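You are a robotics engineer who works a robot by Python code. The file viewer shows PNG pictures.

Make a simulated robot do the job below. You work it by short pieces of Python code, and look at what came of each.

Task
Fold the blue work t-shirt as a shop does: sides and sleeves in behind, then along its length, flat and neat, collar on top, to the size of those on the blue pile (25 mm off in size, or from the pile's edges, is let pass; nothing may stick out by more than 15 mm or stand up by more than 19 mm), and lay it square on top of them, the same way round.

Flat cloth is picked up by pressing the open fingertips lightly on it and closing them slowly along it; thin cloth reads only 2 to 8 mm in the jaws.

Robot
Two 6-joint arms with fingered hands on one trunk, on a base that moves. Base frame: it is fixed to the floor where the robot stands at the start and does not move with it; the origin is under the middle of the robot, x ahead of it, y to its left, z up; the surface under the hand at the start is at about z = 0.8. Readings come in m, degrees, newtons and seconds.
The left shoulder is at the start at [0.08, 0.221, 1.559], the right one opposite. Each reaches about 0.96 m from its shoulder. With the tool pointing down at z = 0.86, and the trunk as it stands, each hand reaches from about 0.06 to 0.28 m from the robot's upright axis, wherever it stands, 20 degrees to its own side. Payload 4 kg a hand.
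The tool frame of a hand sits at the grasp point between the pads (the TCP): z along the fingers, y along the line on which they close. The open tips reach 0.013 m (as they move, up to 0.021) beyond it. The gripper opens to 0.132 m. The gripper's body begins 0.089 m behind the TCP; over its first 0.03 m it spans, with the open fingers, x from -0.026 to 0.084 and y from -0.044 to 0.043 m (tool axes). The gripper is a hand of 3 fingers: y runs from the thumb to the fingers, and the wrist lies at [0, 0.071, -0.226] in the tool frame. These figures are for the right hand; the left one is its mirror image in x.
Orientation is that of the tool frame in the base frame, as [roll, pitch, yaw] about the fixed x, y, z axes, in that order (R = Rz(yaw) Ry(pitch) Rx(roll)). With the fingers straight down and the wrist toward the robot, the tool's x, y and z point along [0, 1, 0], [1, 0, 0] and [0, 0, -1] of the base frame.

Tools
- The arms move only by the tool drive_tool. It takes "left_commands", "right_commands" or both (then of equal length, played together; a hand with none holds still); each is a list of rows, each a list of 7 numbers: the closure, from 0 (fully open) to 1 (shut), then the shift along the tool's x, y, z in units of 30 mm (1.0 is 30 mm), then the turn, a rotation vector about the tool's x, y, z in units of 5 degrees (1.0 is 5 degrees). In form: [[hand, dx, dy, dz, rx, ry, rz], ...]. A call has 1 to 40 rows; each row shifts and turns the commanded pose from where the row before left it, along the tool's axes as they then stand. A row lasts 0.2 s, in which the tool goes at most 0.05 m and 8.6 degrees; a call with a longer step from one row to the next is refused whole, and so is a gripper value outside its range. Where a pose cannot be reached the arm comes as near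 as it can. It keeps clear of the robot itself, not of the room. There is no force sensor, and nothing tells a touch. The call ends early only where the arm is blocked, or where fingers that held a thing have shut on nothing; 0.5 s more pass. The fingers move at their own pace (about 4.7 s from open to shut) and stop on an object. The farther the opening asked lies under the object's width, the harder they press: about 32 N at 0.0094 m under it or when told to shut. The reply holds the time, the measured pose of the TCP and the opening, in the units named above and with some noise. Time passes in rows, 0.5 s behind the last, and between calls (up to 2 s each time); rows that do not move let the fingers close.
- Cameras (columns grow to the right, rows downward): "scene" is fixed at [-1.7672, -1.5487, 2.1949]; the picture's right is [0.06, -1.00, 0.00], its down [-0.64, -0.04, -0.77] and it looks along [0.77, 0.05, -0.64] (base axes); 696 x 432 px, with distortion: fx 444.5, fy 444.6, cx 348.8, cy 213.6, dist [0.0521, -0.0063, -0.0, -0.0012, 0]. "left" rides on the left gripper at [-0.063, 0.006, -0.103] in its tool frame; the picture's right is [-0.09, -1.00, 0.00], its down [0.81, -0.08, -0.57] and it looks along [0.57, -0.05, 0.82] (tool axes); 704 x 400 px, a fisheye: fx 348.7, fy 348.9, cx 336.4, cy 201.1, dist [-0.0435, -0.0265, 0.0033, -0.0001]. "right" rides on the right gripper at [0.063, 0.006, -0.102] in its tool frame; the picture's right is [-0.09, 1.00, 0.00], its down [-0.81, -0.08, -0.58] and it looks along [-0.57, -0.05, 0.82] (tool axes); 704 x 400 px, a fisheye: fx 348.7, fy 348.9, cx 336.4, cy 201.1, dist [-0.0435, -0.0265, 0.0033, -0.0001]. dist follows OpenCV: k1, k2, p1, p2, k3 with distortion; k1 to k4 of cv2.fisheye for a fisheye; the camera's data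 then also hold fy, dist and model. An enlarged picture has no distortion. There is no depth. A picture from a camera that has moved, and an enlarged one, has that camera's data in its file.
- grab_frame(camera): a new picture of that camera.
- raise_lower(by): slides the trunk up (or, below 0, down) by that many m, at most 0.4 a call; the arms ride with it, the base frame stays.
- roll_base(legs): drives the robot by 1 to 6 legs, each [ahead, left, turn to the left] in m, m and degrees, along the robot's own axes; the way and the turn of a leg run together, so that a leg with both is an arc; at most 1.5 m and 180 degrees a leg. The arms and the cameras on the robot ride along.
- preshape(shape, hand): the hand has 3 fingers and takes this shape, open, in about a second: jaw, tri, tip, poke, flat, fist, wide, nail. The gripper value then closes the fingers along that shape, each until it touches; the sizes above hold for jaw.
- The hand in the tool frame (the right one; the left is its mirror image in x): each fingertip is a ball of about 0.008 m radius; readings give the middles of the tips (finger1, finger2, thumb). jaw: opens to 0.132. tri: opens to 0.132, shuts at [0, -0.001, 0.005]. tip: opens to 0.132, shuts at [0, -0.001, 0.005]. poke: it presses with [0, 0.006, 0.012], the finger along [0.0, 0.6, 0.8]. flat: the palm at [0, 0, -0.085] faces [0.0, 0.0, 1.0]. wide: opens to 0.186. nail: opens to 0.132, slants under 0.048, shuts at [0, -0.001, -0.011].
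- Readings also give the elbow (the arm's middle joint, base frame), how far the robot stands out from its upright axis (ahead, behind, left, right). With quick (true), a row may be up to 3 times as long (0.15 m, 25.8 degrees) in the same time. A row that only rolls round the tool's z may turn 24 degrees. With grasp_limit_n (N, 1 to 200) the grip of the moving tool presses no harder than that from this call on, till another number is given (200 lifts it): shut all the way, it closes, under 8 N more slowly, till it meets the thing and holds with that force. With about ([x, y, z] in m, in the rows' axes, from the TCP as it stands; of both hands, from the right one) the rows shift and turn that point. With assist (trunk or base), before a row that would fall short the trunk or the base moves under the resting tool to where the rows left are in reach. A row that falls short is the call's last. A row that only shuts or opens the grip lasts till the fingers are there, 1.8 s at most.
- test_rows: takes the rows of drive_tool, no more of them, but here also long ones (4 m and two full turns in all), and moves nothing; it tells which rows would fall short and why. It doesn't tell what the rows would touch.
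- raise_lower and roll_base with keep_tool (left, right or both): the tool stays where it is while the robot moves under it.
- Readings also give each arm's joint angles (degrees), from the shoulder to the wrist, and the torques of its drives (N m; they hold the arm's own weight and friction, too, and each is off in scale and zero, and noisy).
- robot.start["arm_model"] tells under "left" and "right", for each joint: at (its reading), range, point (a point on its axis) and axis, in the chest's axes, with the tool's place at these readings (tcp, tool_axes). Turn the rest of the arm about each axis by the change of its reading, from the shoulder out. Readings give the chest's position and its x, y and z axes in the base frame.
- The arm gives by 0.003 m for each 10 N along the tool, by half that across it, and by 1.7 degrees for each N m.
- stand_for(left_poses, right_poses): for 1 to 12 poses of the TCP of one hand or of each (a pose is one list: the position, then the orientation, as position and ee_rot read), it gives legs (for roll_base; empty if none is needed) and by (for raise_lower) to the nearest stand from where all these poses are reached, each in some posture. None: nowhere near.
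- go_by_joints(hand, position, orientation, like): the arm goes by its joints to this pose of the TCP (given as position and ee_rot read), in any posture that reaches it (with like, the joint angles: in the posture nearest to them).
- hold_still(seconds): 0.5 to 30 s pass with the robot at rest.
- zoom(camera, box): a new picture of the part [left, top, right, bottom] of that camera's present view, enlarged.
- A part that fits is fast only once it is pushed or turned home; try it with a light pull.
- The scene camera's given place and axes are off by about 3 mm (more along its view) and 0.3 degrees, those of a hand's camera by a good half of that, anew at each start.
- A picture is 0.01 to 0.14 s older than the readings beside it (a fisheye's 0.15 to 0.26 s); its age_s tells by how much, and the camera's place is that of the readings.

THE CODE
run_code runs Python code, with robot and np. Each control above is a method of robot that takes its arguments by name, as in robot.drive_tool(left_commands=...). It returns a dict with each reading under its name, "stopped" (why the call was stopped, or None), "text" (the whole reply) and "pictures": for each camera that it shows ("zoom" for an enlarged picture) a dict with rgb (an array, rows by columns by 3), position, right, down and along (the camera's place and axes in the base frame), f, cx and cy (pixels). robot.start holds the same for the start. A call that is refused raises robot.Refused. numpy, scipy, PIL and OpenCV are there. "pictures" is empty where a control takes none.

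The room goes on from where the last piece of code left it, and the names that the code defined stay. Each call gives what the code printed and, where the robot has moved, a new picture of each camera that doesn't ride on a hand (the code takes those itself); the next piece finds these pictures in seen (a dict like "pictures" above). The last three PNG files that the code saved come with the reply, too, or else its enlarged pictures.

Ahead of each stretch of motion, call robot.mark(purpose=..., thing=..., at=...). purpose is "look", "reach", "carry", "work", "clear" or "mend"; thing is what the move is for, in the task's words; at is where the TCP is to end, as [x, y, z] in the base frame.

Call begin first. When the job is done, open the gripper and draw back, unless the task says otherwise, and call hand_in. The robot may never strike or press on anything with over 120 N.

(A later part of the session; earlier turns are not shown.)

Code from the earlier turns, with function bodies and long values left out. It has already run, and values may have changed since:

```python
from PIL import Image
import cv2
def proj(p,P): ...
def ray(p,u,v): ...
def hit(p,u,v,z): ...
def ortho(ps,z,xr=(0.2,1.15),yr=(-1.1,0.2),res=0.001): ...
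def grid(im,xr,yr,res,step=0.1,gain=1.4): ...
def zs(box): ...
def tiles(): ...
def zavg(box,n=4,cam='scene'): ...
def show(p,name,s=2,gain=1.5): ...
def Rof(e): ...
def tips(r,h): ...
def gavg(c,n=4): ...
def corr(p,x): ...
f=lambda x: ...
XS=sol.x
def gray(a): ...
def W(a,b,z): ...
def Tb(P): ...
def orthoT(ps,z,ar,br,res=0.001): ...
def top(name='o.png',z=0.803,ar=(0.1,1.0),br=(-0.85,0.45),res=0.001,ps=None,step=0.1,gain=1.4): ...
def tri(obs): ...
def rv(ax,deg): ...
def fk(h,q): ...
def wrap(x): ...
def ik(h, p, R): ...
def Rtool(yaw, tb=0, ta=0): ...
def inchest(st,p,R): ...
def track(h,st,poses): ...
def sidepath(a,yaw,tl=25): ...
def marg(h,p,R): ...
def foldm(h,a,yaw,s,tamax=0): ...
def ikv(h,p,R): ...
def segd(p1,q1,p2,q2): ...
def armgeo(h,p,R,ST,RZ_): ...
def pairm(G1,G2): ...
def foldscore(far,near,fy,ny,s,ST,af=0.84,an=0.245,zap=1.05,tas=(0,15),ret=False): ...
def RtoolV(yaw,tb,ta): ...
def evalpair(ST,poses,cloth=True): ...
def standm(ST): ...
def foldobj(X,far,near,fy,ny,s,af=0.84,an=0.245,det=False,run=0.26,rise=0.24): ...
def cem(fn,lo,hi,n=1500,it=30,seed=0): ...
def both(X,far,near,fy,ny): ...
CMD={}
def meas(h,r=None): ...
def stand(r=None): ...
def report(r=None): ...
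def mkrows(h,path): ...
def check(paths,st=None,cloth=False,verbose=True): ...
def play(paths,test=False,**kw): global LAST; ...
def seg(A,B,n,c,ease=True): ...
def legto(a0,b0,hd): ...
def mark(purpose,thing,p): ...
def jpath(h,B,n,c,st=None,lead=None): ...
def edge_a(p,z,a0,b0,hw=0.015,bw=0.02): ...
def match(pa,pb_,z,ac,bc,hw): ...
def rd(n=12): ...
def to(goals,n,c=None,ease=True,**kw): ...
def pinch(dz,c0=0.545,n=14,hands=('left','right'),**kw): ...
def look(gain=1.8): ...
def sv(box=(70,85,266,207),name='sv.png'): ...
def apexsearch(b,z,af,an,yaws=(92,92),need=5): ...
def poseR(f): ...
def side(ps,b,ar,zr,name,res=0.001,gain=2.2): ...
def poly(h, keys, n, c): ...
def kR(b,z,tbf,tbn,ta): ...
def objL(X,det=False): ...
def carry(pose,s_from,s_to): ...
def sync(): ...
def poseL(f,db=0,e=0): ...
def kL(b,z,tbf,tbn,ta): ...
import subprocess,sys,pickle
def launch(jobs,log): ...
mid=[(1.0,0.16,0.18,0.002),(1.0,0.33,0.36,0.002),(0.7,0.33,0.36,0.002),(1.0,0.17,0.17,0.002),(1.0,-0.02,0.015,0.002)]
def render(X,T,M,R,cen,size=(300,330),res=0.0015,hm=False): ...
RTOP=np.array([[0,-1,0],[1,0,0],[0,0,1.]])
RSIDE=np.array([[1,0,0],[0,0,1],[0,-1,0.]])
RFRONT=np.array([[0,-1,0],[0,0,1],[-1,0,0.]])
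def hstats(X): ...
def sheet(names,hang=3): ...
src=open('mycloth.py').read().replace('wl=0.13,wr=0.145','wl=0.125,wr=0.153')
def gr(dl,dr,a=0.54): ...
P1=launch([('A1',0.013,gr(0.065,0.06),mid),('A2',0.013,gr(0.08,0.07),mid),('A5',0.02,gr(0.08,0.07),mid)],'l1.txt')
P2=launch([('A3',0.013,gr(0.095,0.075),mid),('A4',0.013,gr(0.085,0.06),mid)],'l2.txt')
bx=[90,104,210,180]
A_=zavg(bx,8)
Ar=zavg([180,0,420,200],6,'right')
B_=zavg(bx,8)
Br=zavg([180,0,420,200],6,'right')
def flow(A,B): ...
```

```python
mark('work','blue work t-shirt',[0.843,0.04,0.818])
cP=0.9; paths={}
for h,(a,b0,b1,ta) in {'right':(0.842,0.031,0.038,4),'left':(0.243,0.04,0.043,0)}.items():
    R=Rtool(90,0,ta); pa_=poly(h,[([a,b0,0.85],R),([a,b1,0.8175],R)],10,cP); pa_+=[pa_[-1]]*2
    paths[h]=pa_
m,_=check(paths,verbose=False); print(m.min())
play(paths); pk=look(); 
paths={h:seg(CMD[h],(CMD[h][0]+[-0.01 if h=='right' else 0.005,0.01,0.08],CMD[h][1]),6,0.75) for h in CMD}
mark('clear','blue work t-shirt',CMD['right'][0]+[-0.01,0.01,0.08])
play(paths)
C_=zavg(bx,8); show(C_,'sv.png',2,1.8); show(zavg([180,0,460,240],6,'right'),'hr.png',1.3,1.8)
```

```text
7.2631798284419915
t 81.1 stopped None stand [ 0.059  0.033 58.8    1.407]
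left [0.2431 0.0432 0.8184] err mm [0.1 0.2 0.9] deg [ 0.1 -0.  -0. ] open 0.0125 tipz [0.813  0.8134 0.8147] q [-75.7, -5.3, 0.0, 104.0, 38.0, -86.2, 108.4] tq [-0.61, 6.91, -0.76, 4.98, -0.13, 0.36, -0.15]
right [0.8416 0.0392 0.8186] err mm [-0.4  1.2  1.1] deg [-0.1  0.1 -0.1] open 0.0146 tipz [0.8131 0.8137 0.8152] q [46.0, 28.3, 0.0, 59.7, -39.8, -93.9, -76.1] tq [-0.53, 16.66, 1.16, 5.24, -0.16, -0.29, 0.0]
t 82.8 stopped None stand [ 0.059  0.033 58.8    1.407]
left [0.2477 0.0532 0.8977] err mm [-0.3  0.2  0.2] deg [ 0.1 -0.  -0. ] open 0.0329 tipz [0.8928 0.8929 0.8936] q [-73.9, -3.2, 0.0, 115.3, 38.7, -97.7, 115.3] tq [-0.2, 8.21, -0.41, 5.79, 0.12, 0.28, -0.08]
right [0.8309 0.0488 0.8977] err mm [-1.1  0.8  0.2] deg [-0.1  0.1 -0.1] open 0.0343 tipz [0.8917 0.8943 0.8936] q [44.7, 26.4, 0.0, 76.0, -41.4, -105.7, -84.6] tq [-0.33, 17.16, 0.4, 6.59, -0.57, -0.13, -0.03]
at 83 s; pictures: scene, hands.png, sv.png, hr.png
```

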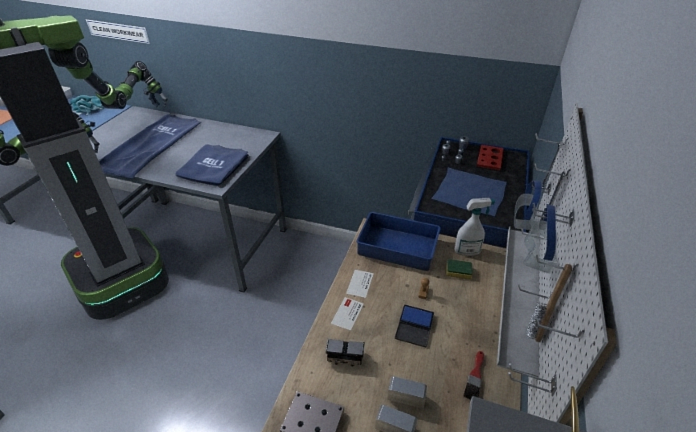

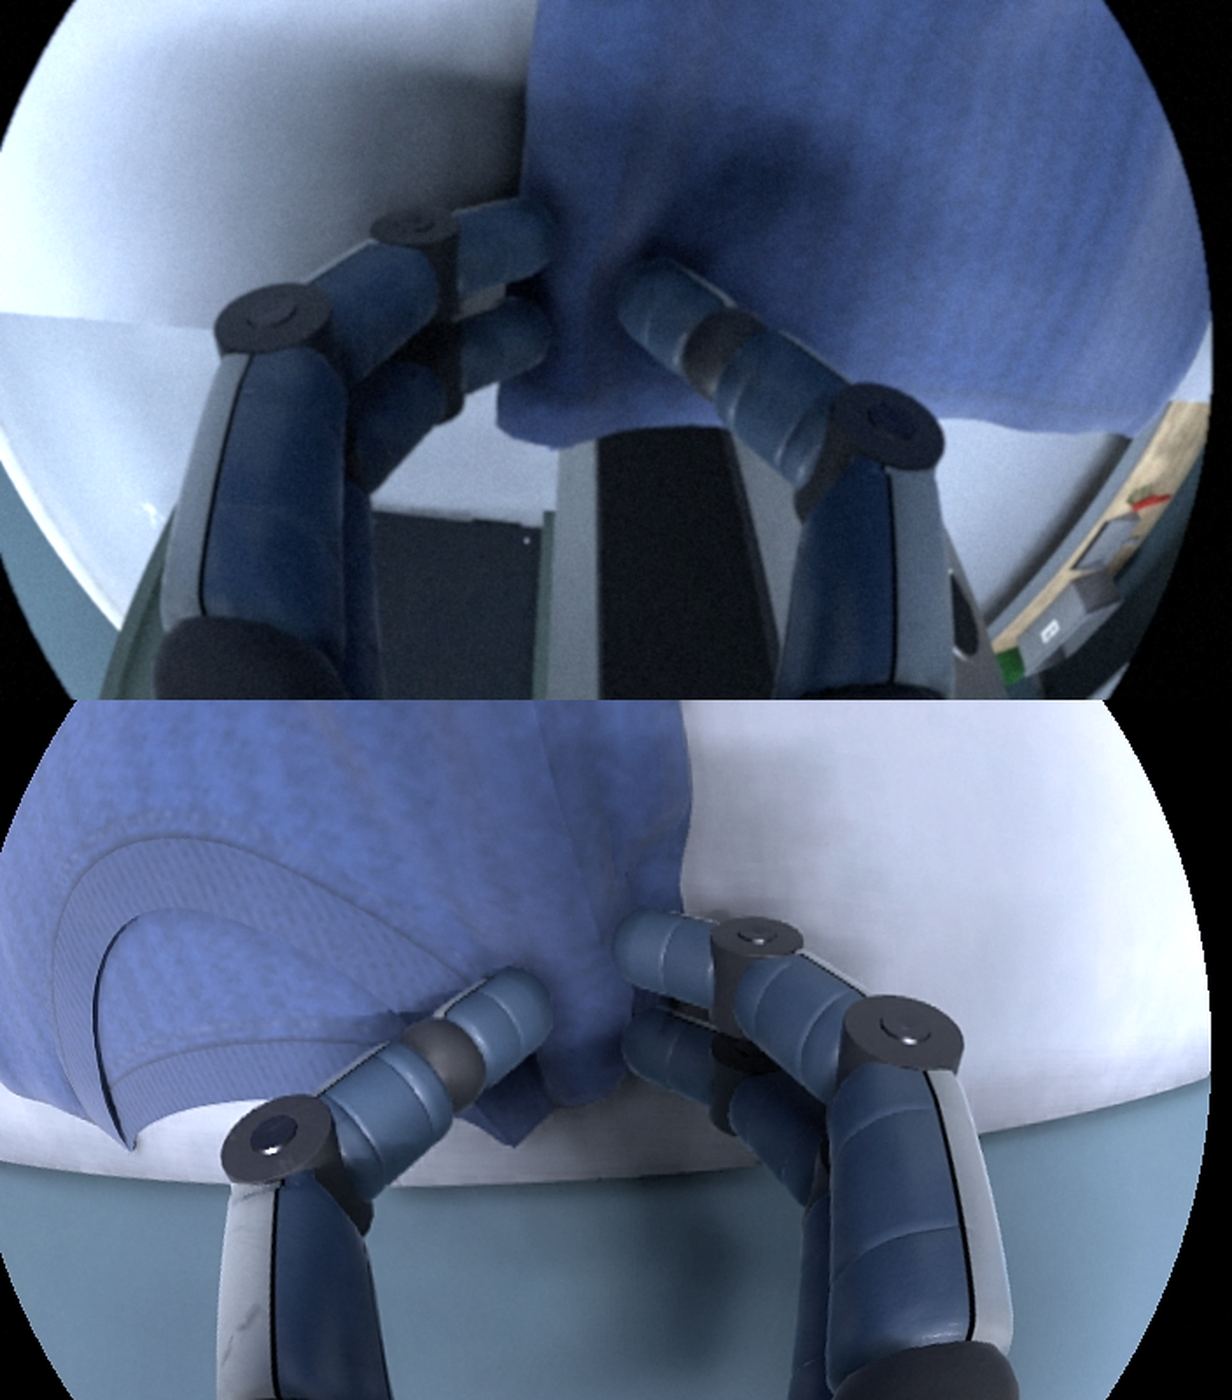

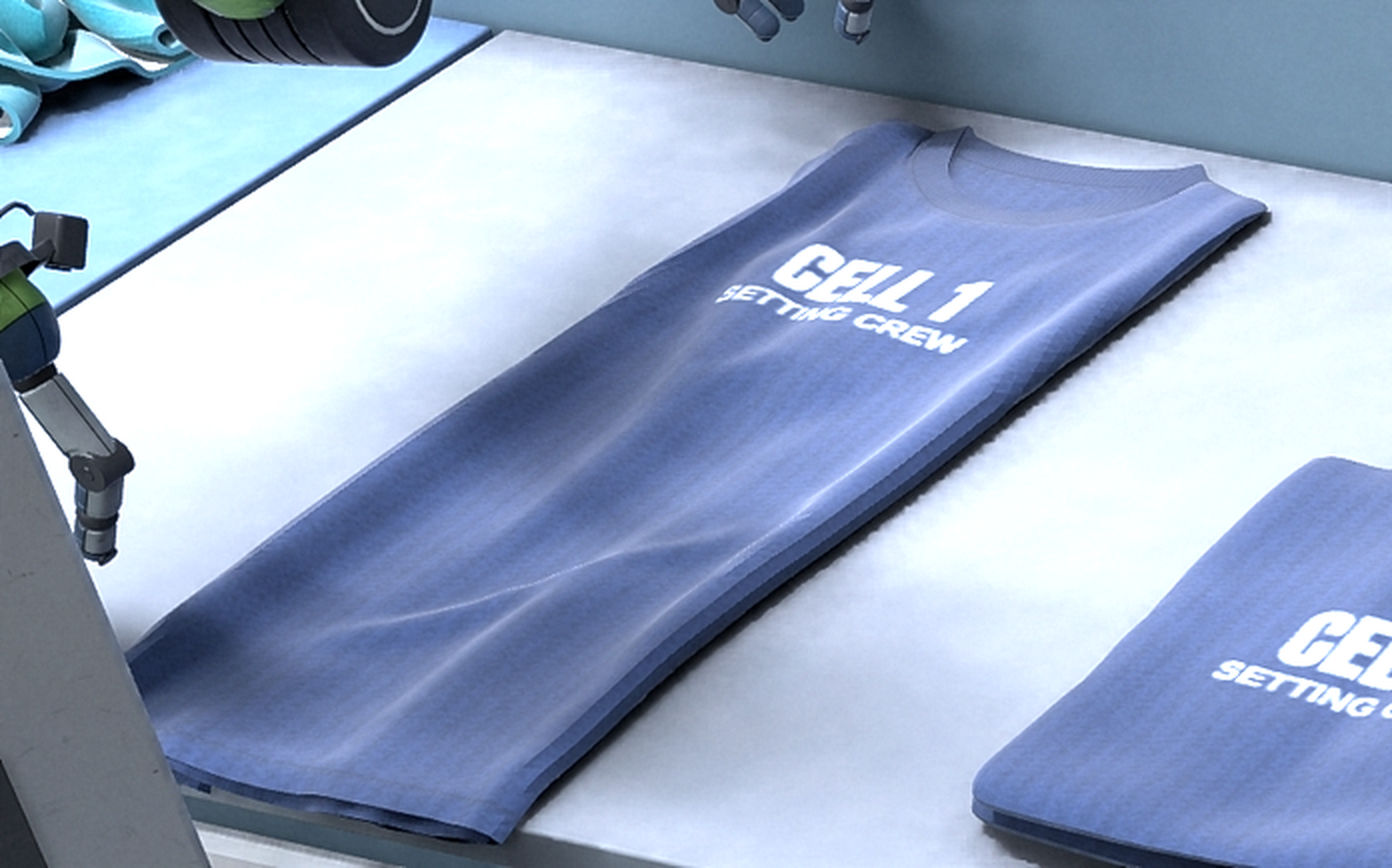

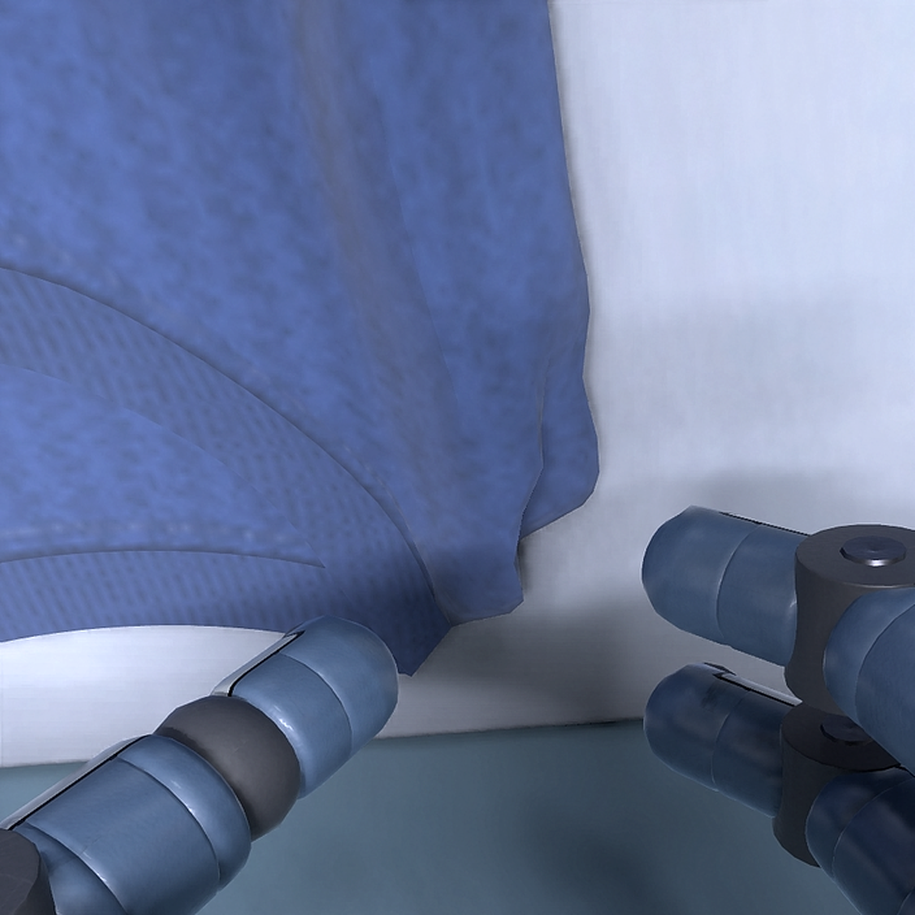

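```python
src=open('mycloth.py').read()
src=src.replace("def __init__(s,h=0.0115,c=0.013,","def __init__(s,kf=0,h=0.0115,c=0.013,")
src=src.replace("        s.Lap=(s.E.T@s.E)","""        s.kf=kf; iA,A=st([(0,0),(1,0),(2,0)],[1,-2,1]); iB,B=st([(0,0),(0,1),(0,2)],[1,-2,1])
        s.H=sp.vstack([A,B,Cc]).tocsr(); s.HT=s.H.T.tocsr(); s.hc=np.r_[iA[:,1],iB[:,1],Q[:,0]]; s.kb=np.float32(9.81*c**3/h**4); s.k0=None
        s.Du=(Es[0].__abs__().T@Es[0]).tocsr(); s.Dv=(Es[1].__abs__().T@Es[1]).tocsr()
        s.Lap=(s.E.T@s.E)""")
src=src.replace("        if s.C.shape[0]:","""        if s.kf:
            if s.n%4==1:
                nn=np.cross(s.Du@X,s.Dv@X); nn/=np.linalg.norm(nn,axis=1,keepdims=True)+1e-12; s.hn=nn[s.hc]
            kap=np.einsum('ij,ij->i',s.H@X,s.hn); lim=s.kf*s.h**2/4
            if s.k0 is None: s.k0=kap.copy()
            s.k0=np.clip(s.k0,kap-lim,kap+lim); F-=s.HT@(s.hn*(4*s.kb*(kap-s.k0))[:,None])
        if s.C.shape[0]:""")
src=src.replace("C=Cloth(c=c);","C=Cloth(c=c[0],kf=c[1],mu_t=c[2],mu_c=c[3]);")
src=src.replace("""    for T,da,dz,sp_ in keys:
        nxt=np.array([da,dz,sp_])""","""    cur=np.zeros(5)
    for key in keys:
        T=key[0]; nxt=np.zeros(5); nxt[:len(key)-1]=key[1:]""")
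src=src.replace("C.pins=[(ids,(X0+[k[0],np.sign(g[1])*k[2],k[1]]).astype(np.float32)) for (ids,X0),g in zip(G,grips)]",
 "C.pins=[(ids,((X0-X0.mean(0))@(Ry(k[4])@Rx(np.sign(g[1])*k[3])).T+X0.mean(0)+[k[0],np.sign(g[1])*k[2],k[1]]).astype(np.float32)) for (ids,X0),g in zip(G,grips)]")
src=src.replace("def Ry(t)","def Rx(t): return np.array([[1,0,0],[0,np.cos(t),-np.sin(t)],[0,np.sin(t),np.cos(t)]])\ndef Ry(t)")
open('mycloth.py','w').write(src)
def metr(nm):
    D=pickle.load(open(nm+'.pkl','rb')); X=D['snaps'][-1]; M=D['M']; up=M[:,0]>0.54; X0=D['snaps'][0]
    l0,r0=X0[:,1].max(),X0[:,1].min()
    return '%-8s flare top L%4.0f R%4.0f | bottom L%4.0f R%4.0f | len %.3f | h %s'%(nm,(X[up,1].max()-l0)*1e3,(r0-X[up,1].min())*1e3,(X[~up,1].max()-l0)*1e3,(r0-X[~up,1].min())*1e3,np.ptp(X[:,0]),hstats(X)[0].round(0))
def batch(jobs):
    global PP; PP=[launch(jobs[0::2],'l1.txt'),launch(jobs[1::2],'l2.txt')]; globals()['JOBS']=jobs
def results():
    for p in PP: p.wait()
    for j in JOBS:
        try: print(metr(j[0]))
        except Exception as e: print(j[0],e,open('l1.txt').read()[-300:])
MATS={'a':(0.013,40,0.3,0.5),'b':(0.017,20,0.3,0.5)}
tab=[(1.0,0.15,0.165,0.002),(1.0,0.30,0.325,0.002),(0.05,0.30,0.325,0.002),(1.0,0.14,0.16,0.002),(1.0,-0.02,0.015,0.002)]
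vert=[(1.0,0.0,0.18,0.002),(1.0,0.0,0.36,0.002),(0.7,0.0,0.36,0.002),(1.0,-0.17,0.17,0.002),(1.0,-0.35,0.015,0.002)]
jobs=[]
for k,mt in MATS.items():
    jobs+=[('dir55'+k,mt,gr(0.055,0.055),mid),('dir70'+k,mt,gr(0.07,0.065),mid),('dir85'+k,mt,gr(0.085,0.075),mid),('tab55'+k,mt,gr(0.055,0.055,0.52),tab),('tab70'+k,mt,gr(0.07,0.065,0.52),tab),('ver70'+k,mt,gr(0.07,0.065),vert)]
batch(jobs); results(); sheet(['dir55a','dir70a','tab70a','dir70b','tab70b'])
```

```text
dir55a   flare top L  23 R  29 | bottom L  23 R  11 | len 0.352 | h [15. 23. 28. 31.]
dir70a   flare top L  10 R  21 | bottom L   2 R   1 | len 0.349 | h [16. 19. 22. 24.]
dir85a   flare top L  20 R   8 | bottom L  -1 R   5 | len 0.351 | h [16. 21. 26. 32.]
tab55a   flare top L  13 R  11 | bottom L  12 R   9 | len 0.375 | h [15. 24. 28. 30.]
tab70a   flare top L  -1 R   4 | bottom L   3 R   1 | len 0.379 | h [15. 18. 22. 25.]
ver70a   flare top L  12 R  20 | bottom L   4 R   0 | len 0.349 | h [15. 18. 20. 22.]
dir55b   flare top L  32 R  21 | bottom L  11 R  14 | len 0.346 | h [16. 24. 33. 40.]
dir70b   flare top L  18 R  13 | bottom L   7 R   7 | len 0.351 | h [16. 21. 26. 29.]
dir85b   flare top L  12 R   9 | bottom L  12 R   6 | len 0.355 | h [16. 26. 35. 42.]
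tab55b   flare top L  12 R  12 | bottom L  14 R   7 | len 0.376 | h [16. 23. 26. 31.]
tab70b   flare top L   2 R  10 | bottom L  12 R  12 | len 0.379 | h [15. 22. 25. 28.]
ver70b   flare top L  19 R  20 | bottom L   8 R  14 | len 0.348 | h [16. 25. 32. 37.]
dir55a start (array([ 6. , 10.4, 12.3, 12.3]), (np.float32(0.69), np.float32(0.275))) end (array([14.7, 22.8, 28.1, 30.6]), (np.float32(0.352), np.float32(0.327)))
dir70a start (array([ 6. , 10.4, 12.3, 12.3]), (np.float32(0.69), np.float32(0.275))) end (array([15.5, 19.4, 22.1, 23.8]), (np.float32(0.349), np.float32(0.306)))
tab70a start (array([ 6. , 10.4, 12.3, 12.3]), (np.float32(0.69), np.float32(0.275))) end (array([14.7, 17.8, 22.3, 25.4]), (np.float32(0.379), np.float32(0.282)))
dir70b start (array([ 6. , 11.8, 12.2, 13.4]), (np.float32(0.69), np.float32(0.275))) end (array([15.5, 21.3, 26.2, 28.8]), (np.float32(0.351), np.float32(0.306)))
tab70b start (array([ 6. , 11.8, 12.2, 13.4]), (np.float32(0.69), np.float32(0.275))) end (array([14.7, 21.6, 25.2, 28.1]), (np.float32(0.379), np.float32(0.3)))
at 83 s; pictures: sim.png
```

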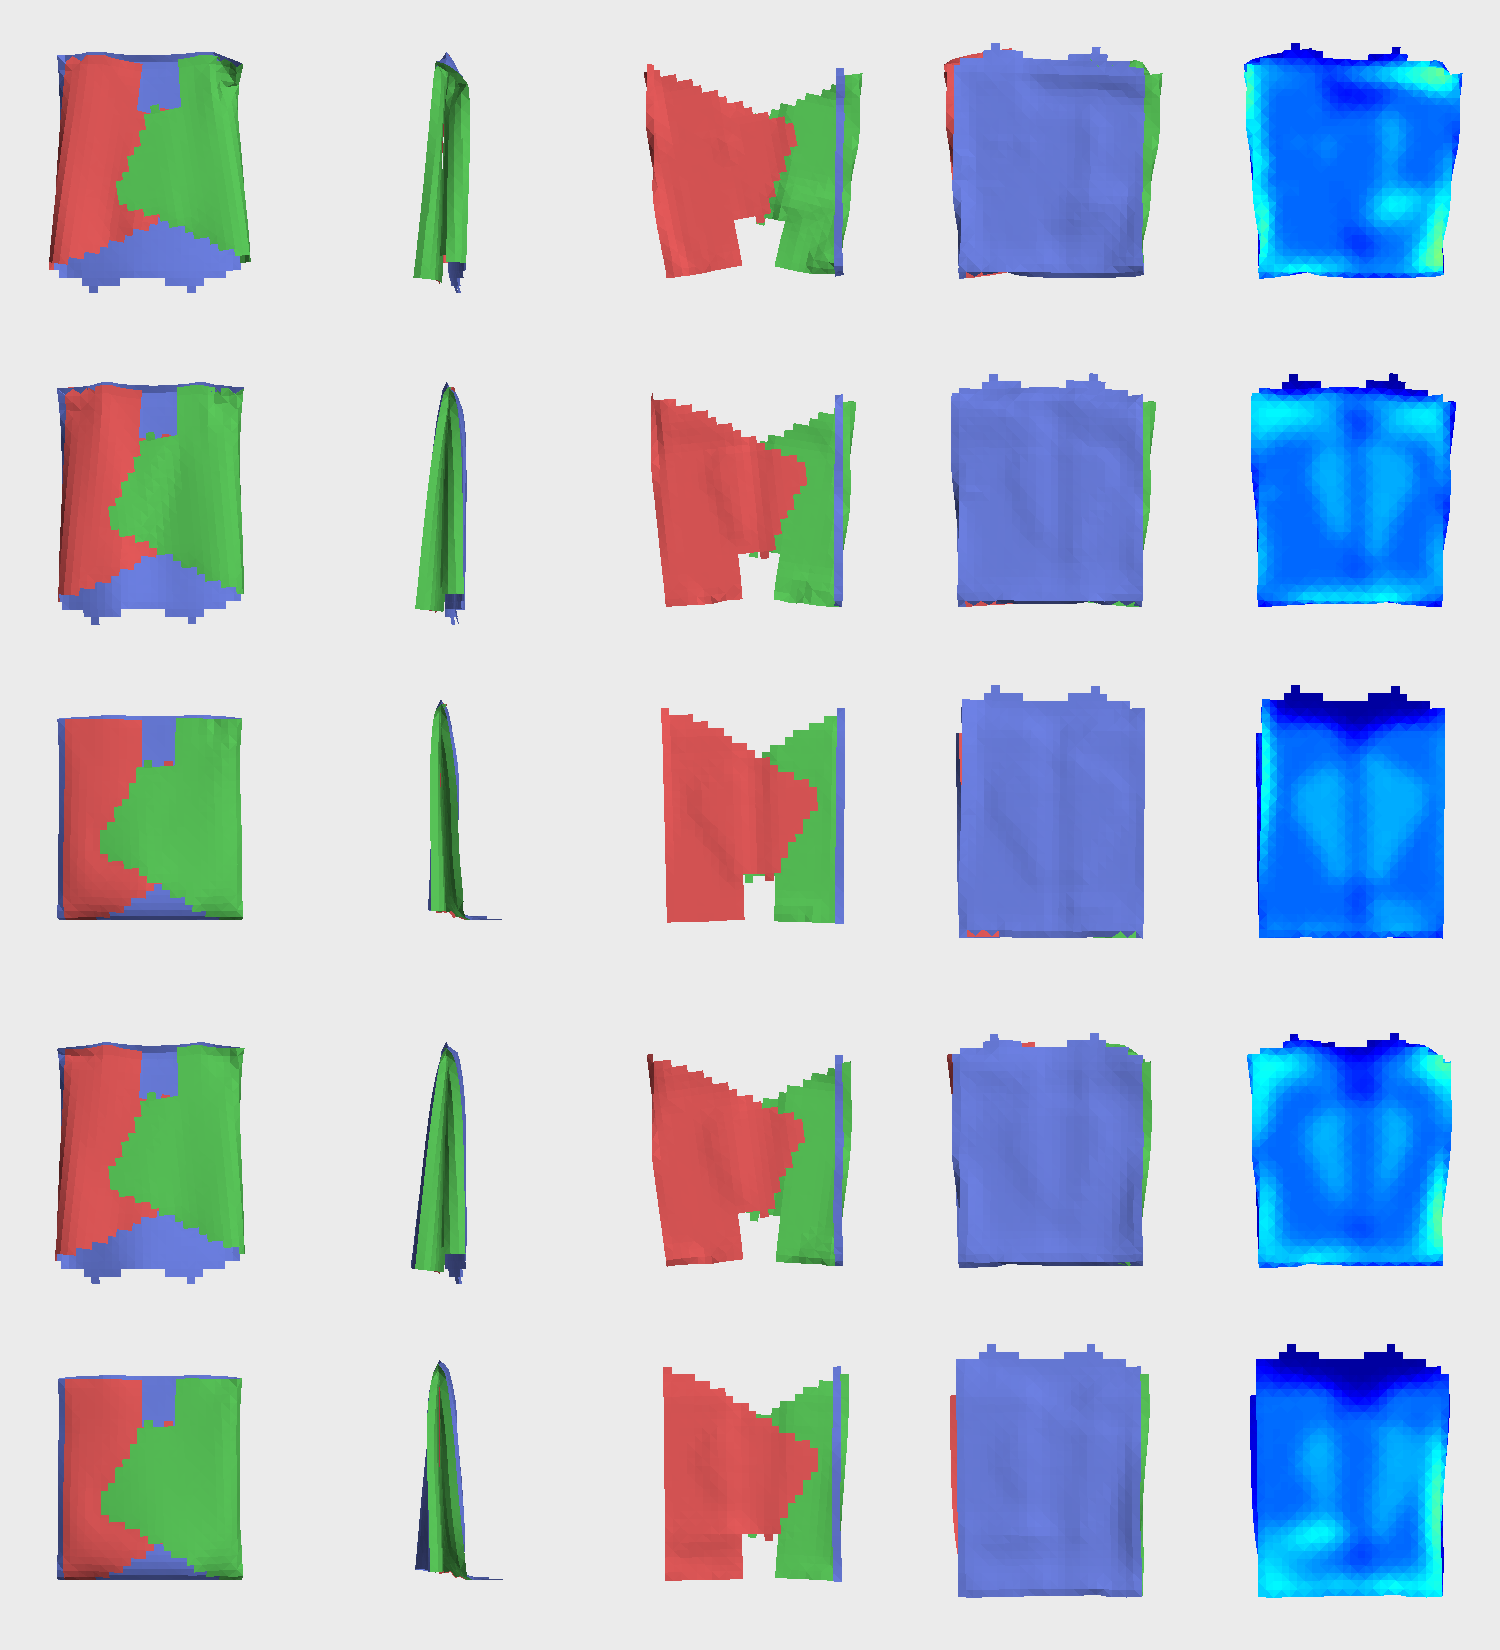

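```python
pe=corr(zavg([100,160,150,185],2),XS); s_=pe['rgb'].shape[1]/1392
for nm,(u,v) in {'corner':(920,590),'rflap':(600,545),'lflap':(178,465)}.items(): print(nm,Tb(hit(pe,u*s_,v*s_,0.796)).round(3))
MATS={'a':(0.013,40,0.3,0.5),'b':(0.017,20,0.3,0.5),'c':(0.017,50,0.3,0.7)}
def K(sp=0.002,roll=0,land=(0.17,0.17),end=-0.02):
    return [(1.0,0.16,0.18,0.002),(1.0,0.33,0.37,0.002),(0.9,0.33,0.37,sp,roll),(1.1,land[0],land[1],sp,roll),(1.0,end,0.015,0.002,0)]
G0=gr(0.075,0.068,0.533)
jobs=[]
for k,mt in MATS.items():
    jobs+=[('base'+k,mt,G0,K()),('slack'+k,mt,G0,K(-0.01)),('rollP'+k,mt,G0,K(roll=0.3)),('rollM'+k,mt,G0,K(roll=-0.3)),('steep'+k,mt,G0,K(land=(0.2,0.16),end=0.0)),('flat'+k,mt,G0,K(land=(0.13,0.18),end=-0.05))]
batch(jobs); results()
```

```text
corner [ 0.206 -0.209  0.796]
rflap [ 0.199 -0.141  0.796]
lflap [ 0.195 -0.046  0.796]
basea    flare top L  12 R  14 | bottom L  11 R  12 | len 0.366 | h [15. 21. 27. 28.]
slacka   flare top L  12 R  12 | bottom L  -1 R   4 | len 0.366 | h [16. 24. 26. 30.]
rollPa   flare top L  15 R  10 | bottom L   9 R  16 | len 0.365 | h [14. 24. 27. 30.]
rollMa   flare top L  15 R  10 | bottom L   2 R  12 | len 0.366 | h [15. 20. 24. 26.]
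steepa   flare top L  15 R  20 | bottom L  12 R   6 | len 0.355 | h [17. 29. 36. 44.]
flata    flare top L  13 R  22 | bottom L  11 R  13 | len 0.366 | h [14. 21. 26. 27.]
baseb    flare top L  16 R  33 | bottom L  23 R  25 | len 0.369 | h [14. 23. 26. 29.]
slackb   flare top L  11 R  21 | bottom L   3 R  21 | len 0.364 | h [18. 27. 31. 33.]
rollPb   flare top L  16 R  36 | bottom L  21 R  27 | len 0.370 | h [14. 23. 26. 29.]
rollMb   flare top L  18 R  26 | bottom L  10 R  27 | len 0.368 | h [15. 25. 28. 31.]
steepb   flare top L  21 R  32 | bottom L  20 R  21 | len 0.366 | h [16. 28. 36. 38.]
flatb    flare top L  18 R  19 | bottom L  23 R  23 | len 0.366 | h [14. 23. 26. 28.]
basec    flare top L  21 R   8 | bottom L   7 R   6 | len 0.368 | h [16. 21. 26. 27.]
slackc   flare top L  15 R  10 | bottom L   0 R   3 | len 0.367 | h [15. 19. 22. 26.]
rollPc   flare top L   9 R  33 | bottom L   1 R  14 | len 0.367 | h [15. 21. 25. 27.]
rollMc   flare top L  21 R   8 | bottom L   6 R   6 | len 0.370 | h [16. 23. 28. 33.]
steepc   flare top L  28 R  11 | bottom L   9 R   3 | len 0.360 | h [18. 32. 39. 45.]
flatc    flare top L  12 R  13 | bottom L   0 R   2 | len 0.365 | h [15. 18. 20. 21.]
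at 83 s; pictures: 506_zoom.png, 507_zoom.png
```

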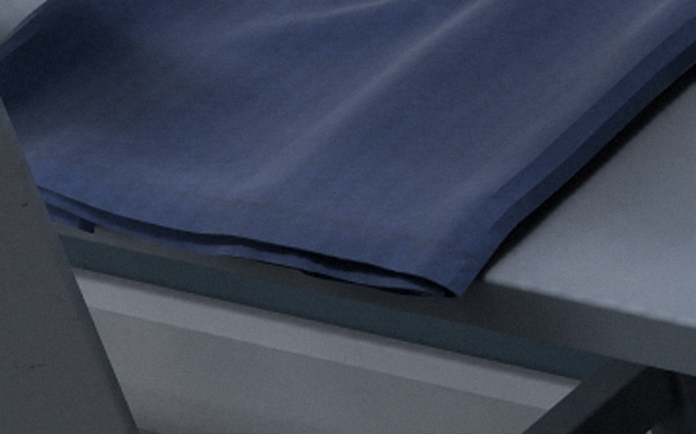

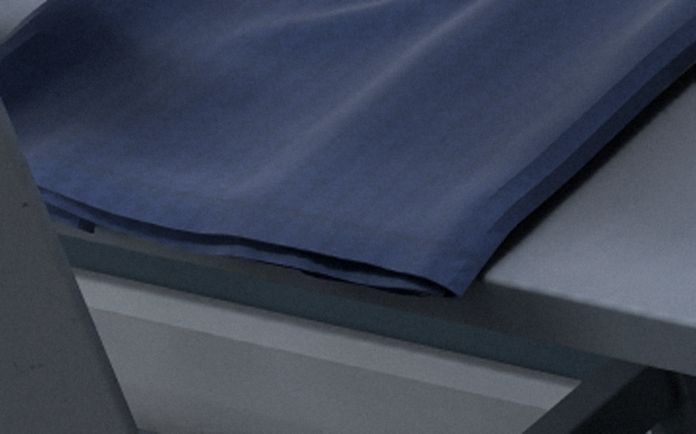

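```python
G0=gr(0.078,0.064,0.535); jobs=[]
fl=dict(land=(0.13,0.18),end=-0.045)
for k,mt in MATS.items():
    jobs+=[('f0'+k,mt,G0,K(**fl)),('f10'+k,mt,G0,K(-0.01,-0.15,**fl)),('f20'+k,mt,G0,K(-0.02,-0.3,**fl)),('f30'+k,mt,G0,K(-0.03,-0.3,**fl))]
batch(jobs); results(); sheet(['f0c','f10c','f20c','f20a','f20b'])
```

```text
f0a      flare top L   7 R  27 | bottom L  -1 R   3 | len 0.363 | h [14. 18. 21. 24.]
f10a     flare top L   8 R  20 | bottom L   0 R  -2 | len 0.364 | h [16. 28. 34. 36.]
f20a     flare top L  -4 R   4 | bottom L  -3 R  -0 | len 0.365 | h [18. 32. 40. 42.]
f30a     flare top L  -1 R  10 | bottom L  -2 R   1 | len 0.364 | h [18. 32. 40. 43.]
f0b      flare top L   8 R  15 | bottom L   9 R  18 | len 0.366 | h [15. 23. 28. 29.]
f10b     flare top L  10 R  16 | bottom L   2 R   1 | len 0.362 | h [15. 20. 23. 25.]
f20b     flare top L  10 R   9 | bottom L  -0 R  -7 | len 0.368 | h [19. 34. 39. 41.]
f30b     flare top L   2 R   8 | bottom L   2 R   1 | len 0.362 | h [18. 31. 34. 36.]
f0c      flare top L  11 R  14 | bottom L  -0 R   2 | len 0.362 | h [15. 20. 24. 27.]
f10c     flare top L   8 R  17 | bottom L   1 R   1 | len 0.363 | h [15. 20. 22. 25.]
f20c     flare top L   4 R  10 | bottom L   1 R  -5 | len 0.368 | h [18. 33. 39. 40.]
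f30c     flare top L   1 R   8 | bottom L  -0 R -21 | len 0.362 | h [24. 42. 45. 46.]
f0c start (array([ 6.1, 12. , 12.6, 13.9]), (np.float32(0.69), np.float32(0.275))) end (array([15. , 19.7, 23.6, 27.2]), (np.float32(0.362), np.float32(0.299)))
f10c start (array([ 6.1, 12. , 12.6, 13.9]), (np.float32(0.69), np.float32(0.275))) end (array([15.4, 19.9, 22.5, 25.2]), (np.float32(0.363), np.float32(0.299)))
f20c start (array([ 6.1, 12. , 12.6, 13.9]), (np.float32(0.69), np.float32(0.275))) end (array([17.7, 32.9, 38.7, 39.7]), (np.float32(0.368), np.float32(0.289)))
f20a start (array([ 6. , 10.4, 12.3, 12.3]), (np.float32(0.69), np.float32(0.275))) end (array([18. , 31.5, 40. , 42.5]), (np.float32(0.365), np.float32(0.276)))
f20b start (array([ 6. , 11.8, 12.2, 13.4]), (np.float32(0.69), np.float32(0.275))) end (array([19.4, 33.7, 39.3, 40.6]), (np.float32(0.368), np.float32(0.295)))
at 83 s; pictures: sim.png
```

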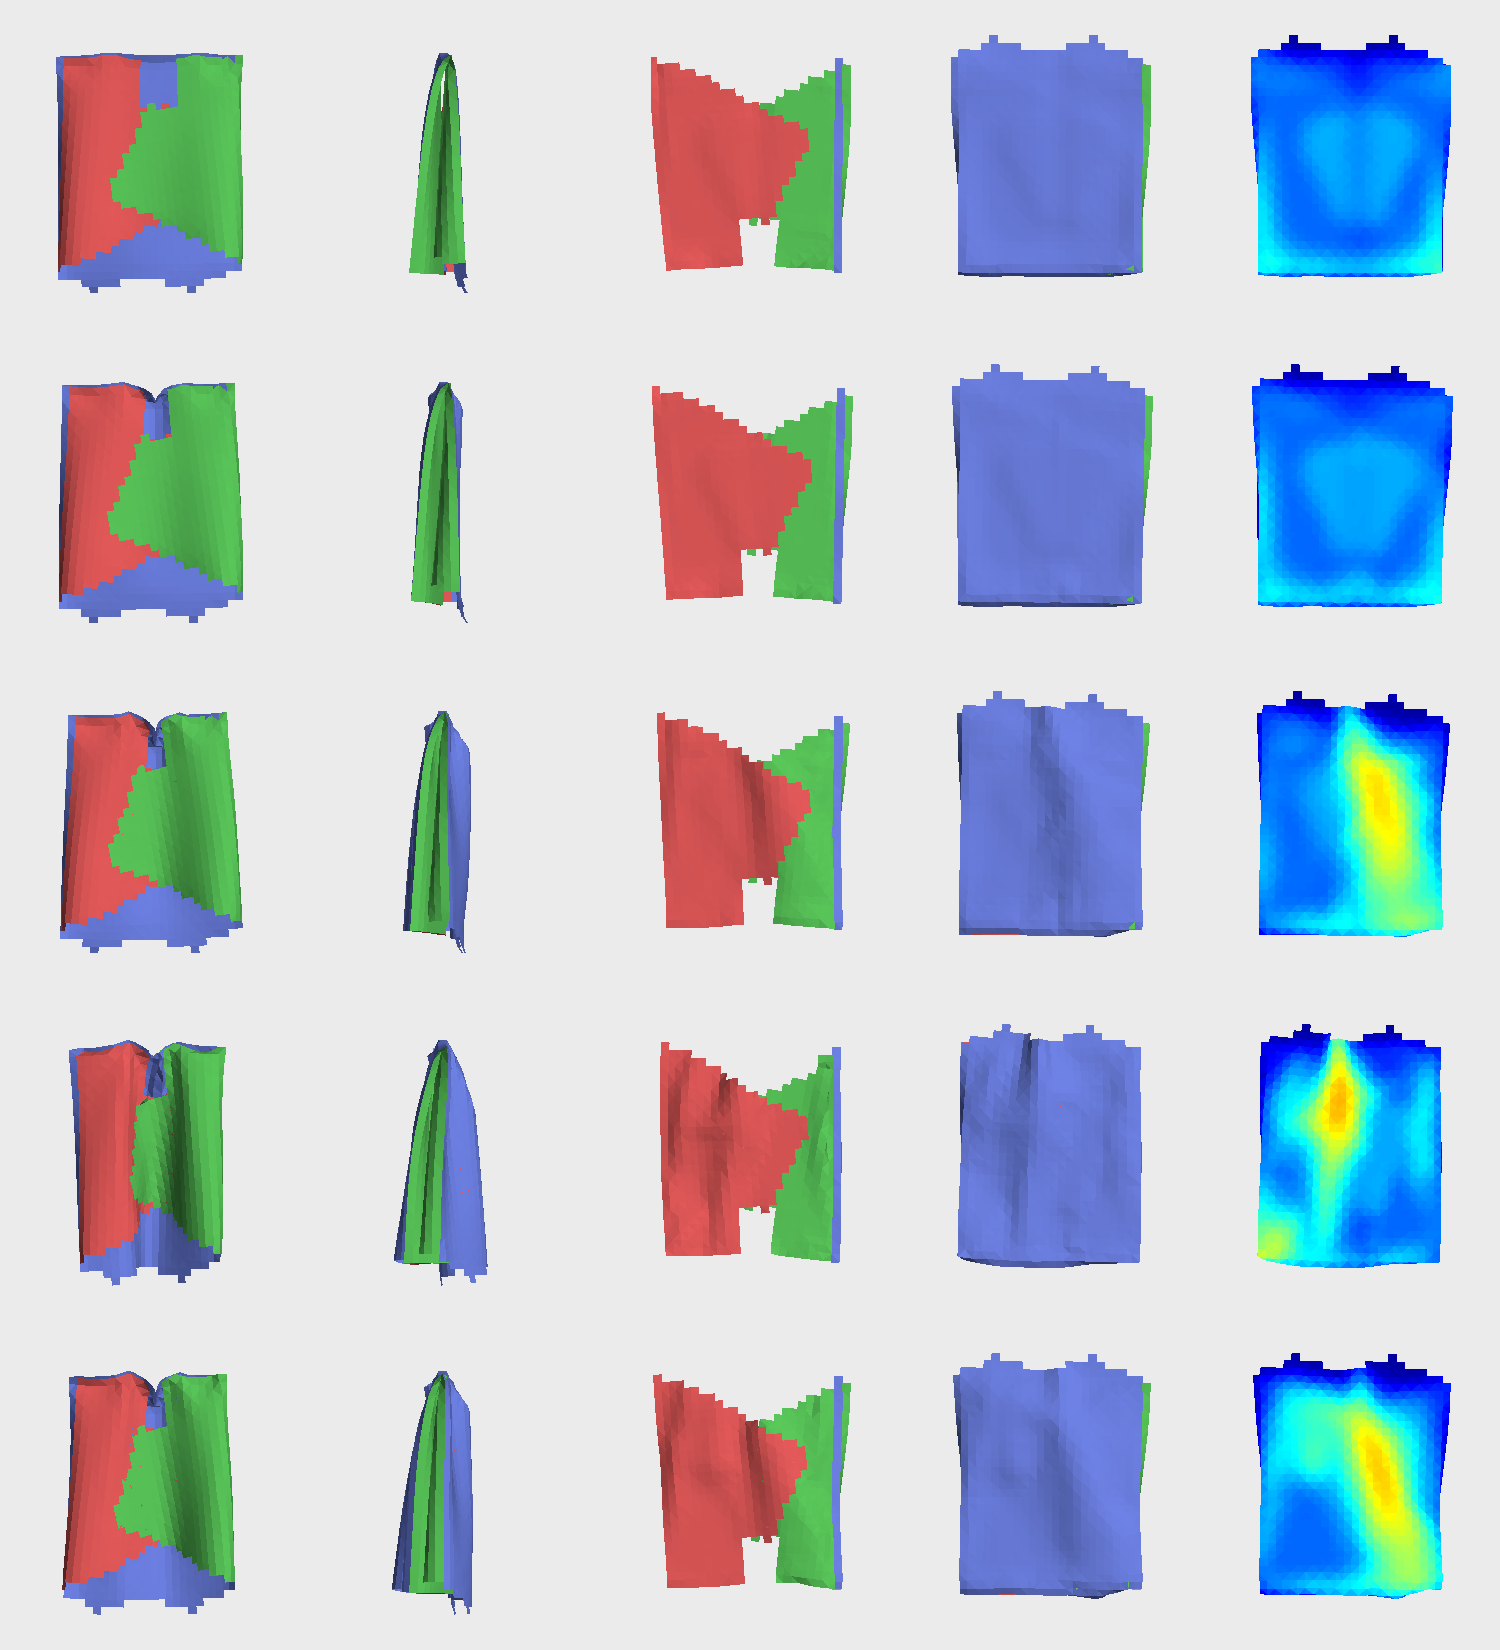

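```python
BL,BR=-0.016,-0.144
def wayp(X):
    n=len(X); o=np.ones(n)
    # a, z, lean, second stand?
    return [(0.536,0.815,0*o,0),(0.64,0.92,X[:,5]/2,0),(0.74,1.02,X[:,5],0),(0.72,1.12,(X[:,5]+X[:,6])/2,0),(0.68,1.215,X[:,6],0),(0.63,1.215,X[:,6],1),(0.54,1.12,(X[:,6]+X[:,7])/2,1),(0.44,1.02,X[:,7],1),(0.36,0.94,(X[:,7]+30)/2,1),(0.285,0.865,30*o,1),(0.25,0.92,20*o,1)]
def objM(X,det=False):
    n=len(X); ms=[]; Gs=[]
    for a,z,ta,k in wayp(X):
        ST=np.c_[X[:,k],np.full(n,-0.08),np.zeros(n),X[:,2+k]]
        m,G=evalpair(ST,{'left':(np.tile([a,BL,z],(n,1)),RtoolV(180+X[:,4],-X[:,8]*(z>0.82),ta)),'right':(np.tile([a,BR,z],(n,1)),RtoolV(180-X[:,4],X[:,8]*(z>0.82),ta))},cloth=False)
        ms.append(np.minimum(np.minimum(G['left']['m'],G['right']['m']),300*np.minimum(G['left']['cl'],G['right']['cl']))); Gs.append((G,m))
    if det: return ms,Gs
    return np.minimum(np.min(ms,0),12)-0.2*np.abs(X[:,4])-0.1*np.abs(X[:,8])-20*np.abs(X[:,2]-X[:,3])-10*np.abs(X[:,0]-X[:,1])-0.01*X[:,5:8].sum(1)
for seed in (0,1):
    x,f_=cem(objM,[-0.2,-0.25,1.2,1.2,-12,0,0,0,0],[0.2,-0.04,1.58,1.58,12,35,35,35,8],n=600,it=35,seed=seed); ms,Gs=objM(x[None],True); print(x.round(3),round(f_,1),np.round(np.ravel(ms),1))
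for G,m in Gs: print({h:(G[h]['q'][0].round(0),G[h]['cl'].round(3)) for h in G},m.round(0))
```

```text
[-0.038 -0.041  1.58   1.58   0.051  5.605 29.698  1.956  0.016] 11.6 [19.8 22.2 18.3 13.6 12.8 13.3 15.6 20.  35.4 36.3 35.8]
[-0.046 -0.047  1.555  1.555  0.001  2.066 35.     9.32   0.347] 11.5 [25.1 17.7 15.2 12.2 13.5 13.9 16.8 22.4 35.6 36.9 35.5]
{'left': (array([ -20.,   20.,    0.,   46.,  -26.,  -30., -142.]), array([0.124])), 'right': (array([ -20.,   20.,    0.,   46.,  -26.,  -30., -142.]), array([0.124]))} [5.]
{'left': (array([ -16.,   31.,    0.,   46.,  -17.,  -39., -154.]), array([0.124])), 'right': (array([ -16.,   31.,    0.,   46.,  -17.,  -39., -154.]), array([0.124]))} [6.]
{'left': (array([ -14.,   53.,    0.,   23.,  -15.,  -36., -157.]), array([0.124])), 'right': (array([ -14.,   53.,    0.,   22.,  -16.,  -36., -157.]), array([0.124]))} [6.]
{'left': (array([ -16.,   32.,    0.,   74.,  -17.,  -49., -160.]), array([0.124])), 'right': (array([ -16.,   32.,    0.,   74.,  -18.,  -49., -160.]), array([0.124]))} [6.]
{'left': (array([ -19.,   21.,    0.,   99.,  -24.,  -49., -159.]), array([0.124])), 'right': (array([ -19.,   21.,    0.,   99.,  -24.,  -49., -158.]), array([0.124]))} [6.]
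{'left': (array([ -21.,   15.,    0.,  109.,  -25.,  -52., -158.]), array([0.124])), 'right': (array([ -21.,   15.,    0.,  109.,  -25.,  -52., -158.]), array([0.124]))} [6.]
{'left': (array([ -24.,    4.,    0.,  112.,  -24.,  -59., -155.]), array([0.124])), 'right': (array([ -24.,    4.,    0.,  112.,  -24.,  -59., -155.]), array([0.124]))} [6.]
{'left': (array([ -27.,   -6.,    0.,  111.,  -23.,  -61., -150.]), array([0.123])), 'right': (array([ -27.,   -6.,    0.,  111.,  -23.,  -61., -150.]), array([0.124]))} [6.]
{'left': (array([ -40.,  -21.,    0.,  107.,  -50.,  -46., -117.]), array([0.119])), 'right': (array([ -40.,  -21.,    0.,  107.,  -50.,  -46., -117.]), array([0.119]))} [6.]
{'left': (array([-63., -25.,   0.,  91., -81., -58., -73.]), array([0.123])), 'right': (array([-63., -25.,   0.,  91., -81., -58., -73.]), array([0.123]))} [6.]
{'left': (array([-65., -30.,   0., 109., -62., -62., -92.]), array([0.122])), 'right': (array([-65., -30.,   0., 109., -62., -62., -92.]), array([0.122]))} [6.]
at 83 s; pictures: none, as the robot has not moved
```

```python
stM=np.array([-0.045,-0.08,0,1.55])
mark('reach','blue work t-shirt',[0.536,BR,0.88])
dz=float(stM[3]-stand()[3]); LAST=robot.raise_lower(by=dz)
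LAST=robot.roll_base(legs=[legto(*stM[:3])]); sync(); report()
cO=1-0.058/0.132
goal={'left':([0.536,BL,0.885],Rtool(180)),'right':([0.536,BR,0.885],Rtool(180))}
paths={h:jpath(h,goal[h],38,cO) for h in goal}
m,G=check(paths)
for h in paths:
    print(np.array([x[0] for x in paths[h]])[::3].round(3).T); rw=np.array(mkrows(h,paths[h])); print(np.linalg.norm(rw[:,1:4],axis=1).max()*30,np.linalg.norm(rw[:,4:],axis=1).max()*5)
T5=top(); sv();
```

```text
t 88.5 stopped None stand [-0.046 -0.083  1.     1.55 ]
left [ 0.0741 -0.2345  1.0409] err mm [0. 0. 1.] deg [0. 0. 0.] open 0.0329 tipz [1.0361 1.0362 1.0367] q [-74.0, -3.1, 0.0, 115.2, 38.6, -97.6, 115.4] tq [0.15, 7.58, -0.83, 5.82, 0.16, 0.24, -0.16]
right [ 0.3802 -0.7315  1.0409] err mm [0. 0. 1.] deg [0. 0. 0.] open 0.0343 tipz [1.0349 1.0375 1.0368] q [44.7, 26.5, 0.0, 75.8, -41.4, -105.6, -84.6] tq [-1.0, 16.89, 0.7, 6.51, -0.58, -0.11, 0.04]
margin [11. 12. 13. 14. 15. 16. 13. 11.  9.  8.  7.  7.  8. 10. 12. 14. 16. 18. 20. 20. 20. 19. 19. 18. 18. 17. 16. 15. 14. 12. 11. 10.  9.  8.  7.  6.  6.  5.]
left jm [18. 19. 20. 21. 22. 23. 24. 26. 27. 29. 30. 32. 33. 35. 37. 38. 40. 42. 44. 45. 47. 49. 51. 52. 54. 54. 53. 51. 50. 48. 47. 46. 44. 38. 33. 28. 24. 20.] 
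  q_end [ -21.   14.    0.   68.  -18.  -45. -152.]
right jm [11. 12. 13. 14. 15. 17. 18. 20. 21. 23. 25. 26. 28. 30. 32. 34. 36. 38. 40. 42. 43. 45. 46. 43. 41. 39. 37. 35. 34. 32. 30. 28. 27. 25. 24. 23. 22. 21.] 
  q_end [ -19.   13.    0.   69.  -18.  -46. -151.]
[[ 0.086  0.13   0.187  0.249  0.308  0.357  0.394  0.422  0.446  0.469  0.491  0.513  0.531]
 [-0.242 -0.267 -0.294 -0.317 -0.333 -0.338 -0.33  -0.306 -0.266 -0.211 -0.147 -0.084 -0.03 ]
 [ 1.037  1.029  1.026  1.028  1.035  1.039  1.032  1.012  0.98   0.945  0.915  0.896  0.886]]
24.838421295465018 8.23392540912713
[[ 0.388  0.414  0.445  0.477  0.506  0.53   0.548  0.559  0.563  0.561  0.555  0.547  0.539]
 [-0.725 -0.699 -0.664 -0.62  -0.568 -0.51  -0.449 -0.388 -0.329 -0.274 -0.225 -0.184 -0.152]
 [ 1.037  1.027  1.015  1.     0.985  0.969  0.953  0.938  0.924  0.912  0.901  0.893  0.887]]
21.764500335235386 4.960262269227208
at 89 s; pictures: scene, o.png, sv.png
```

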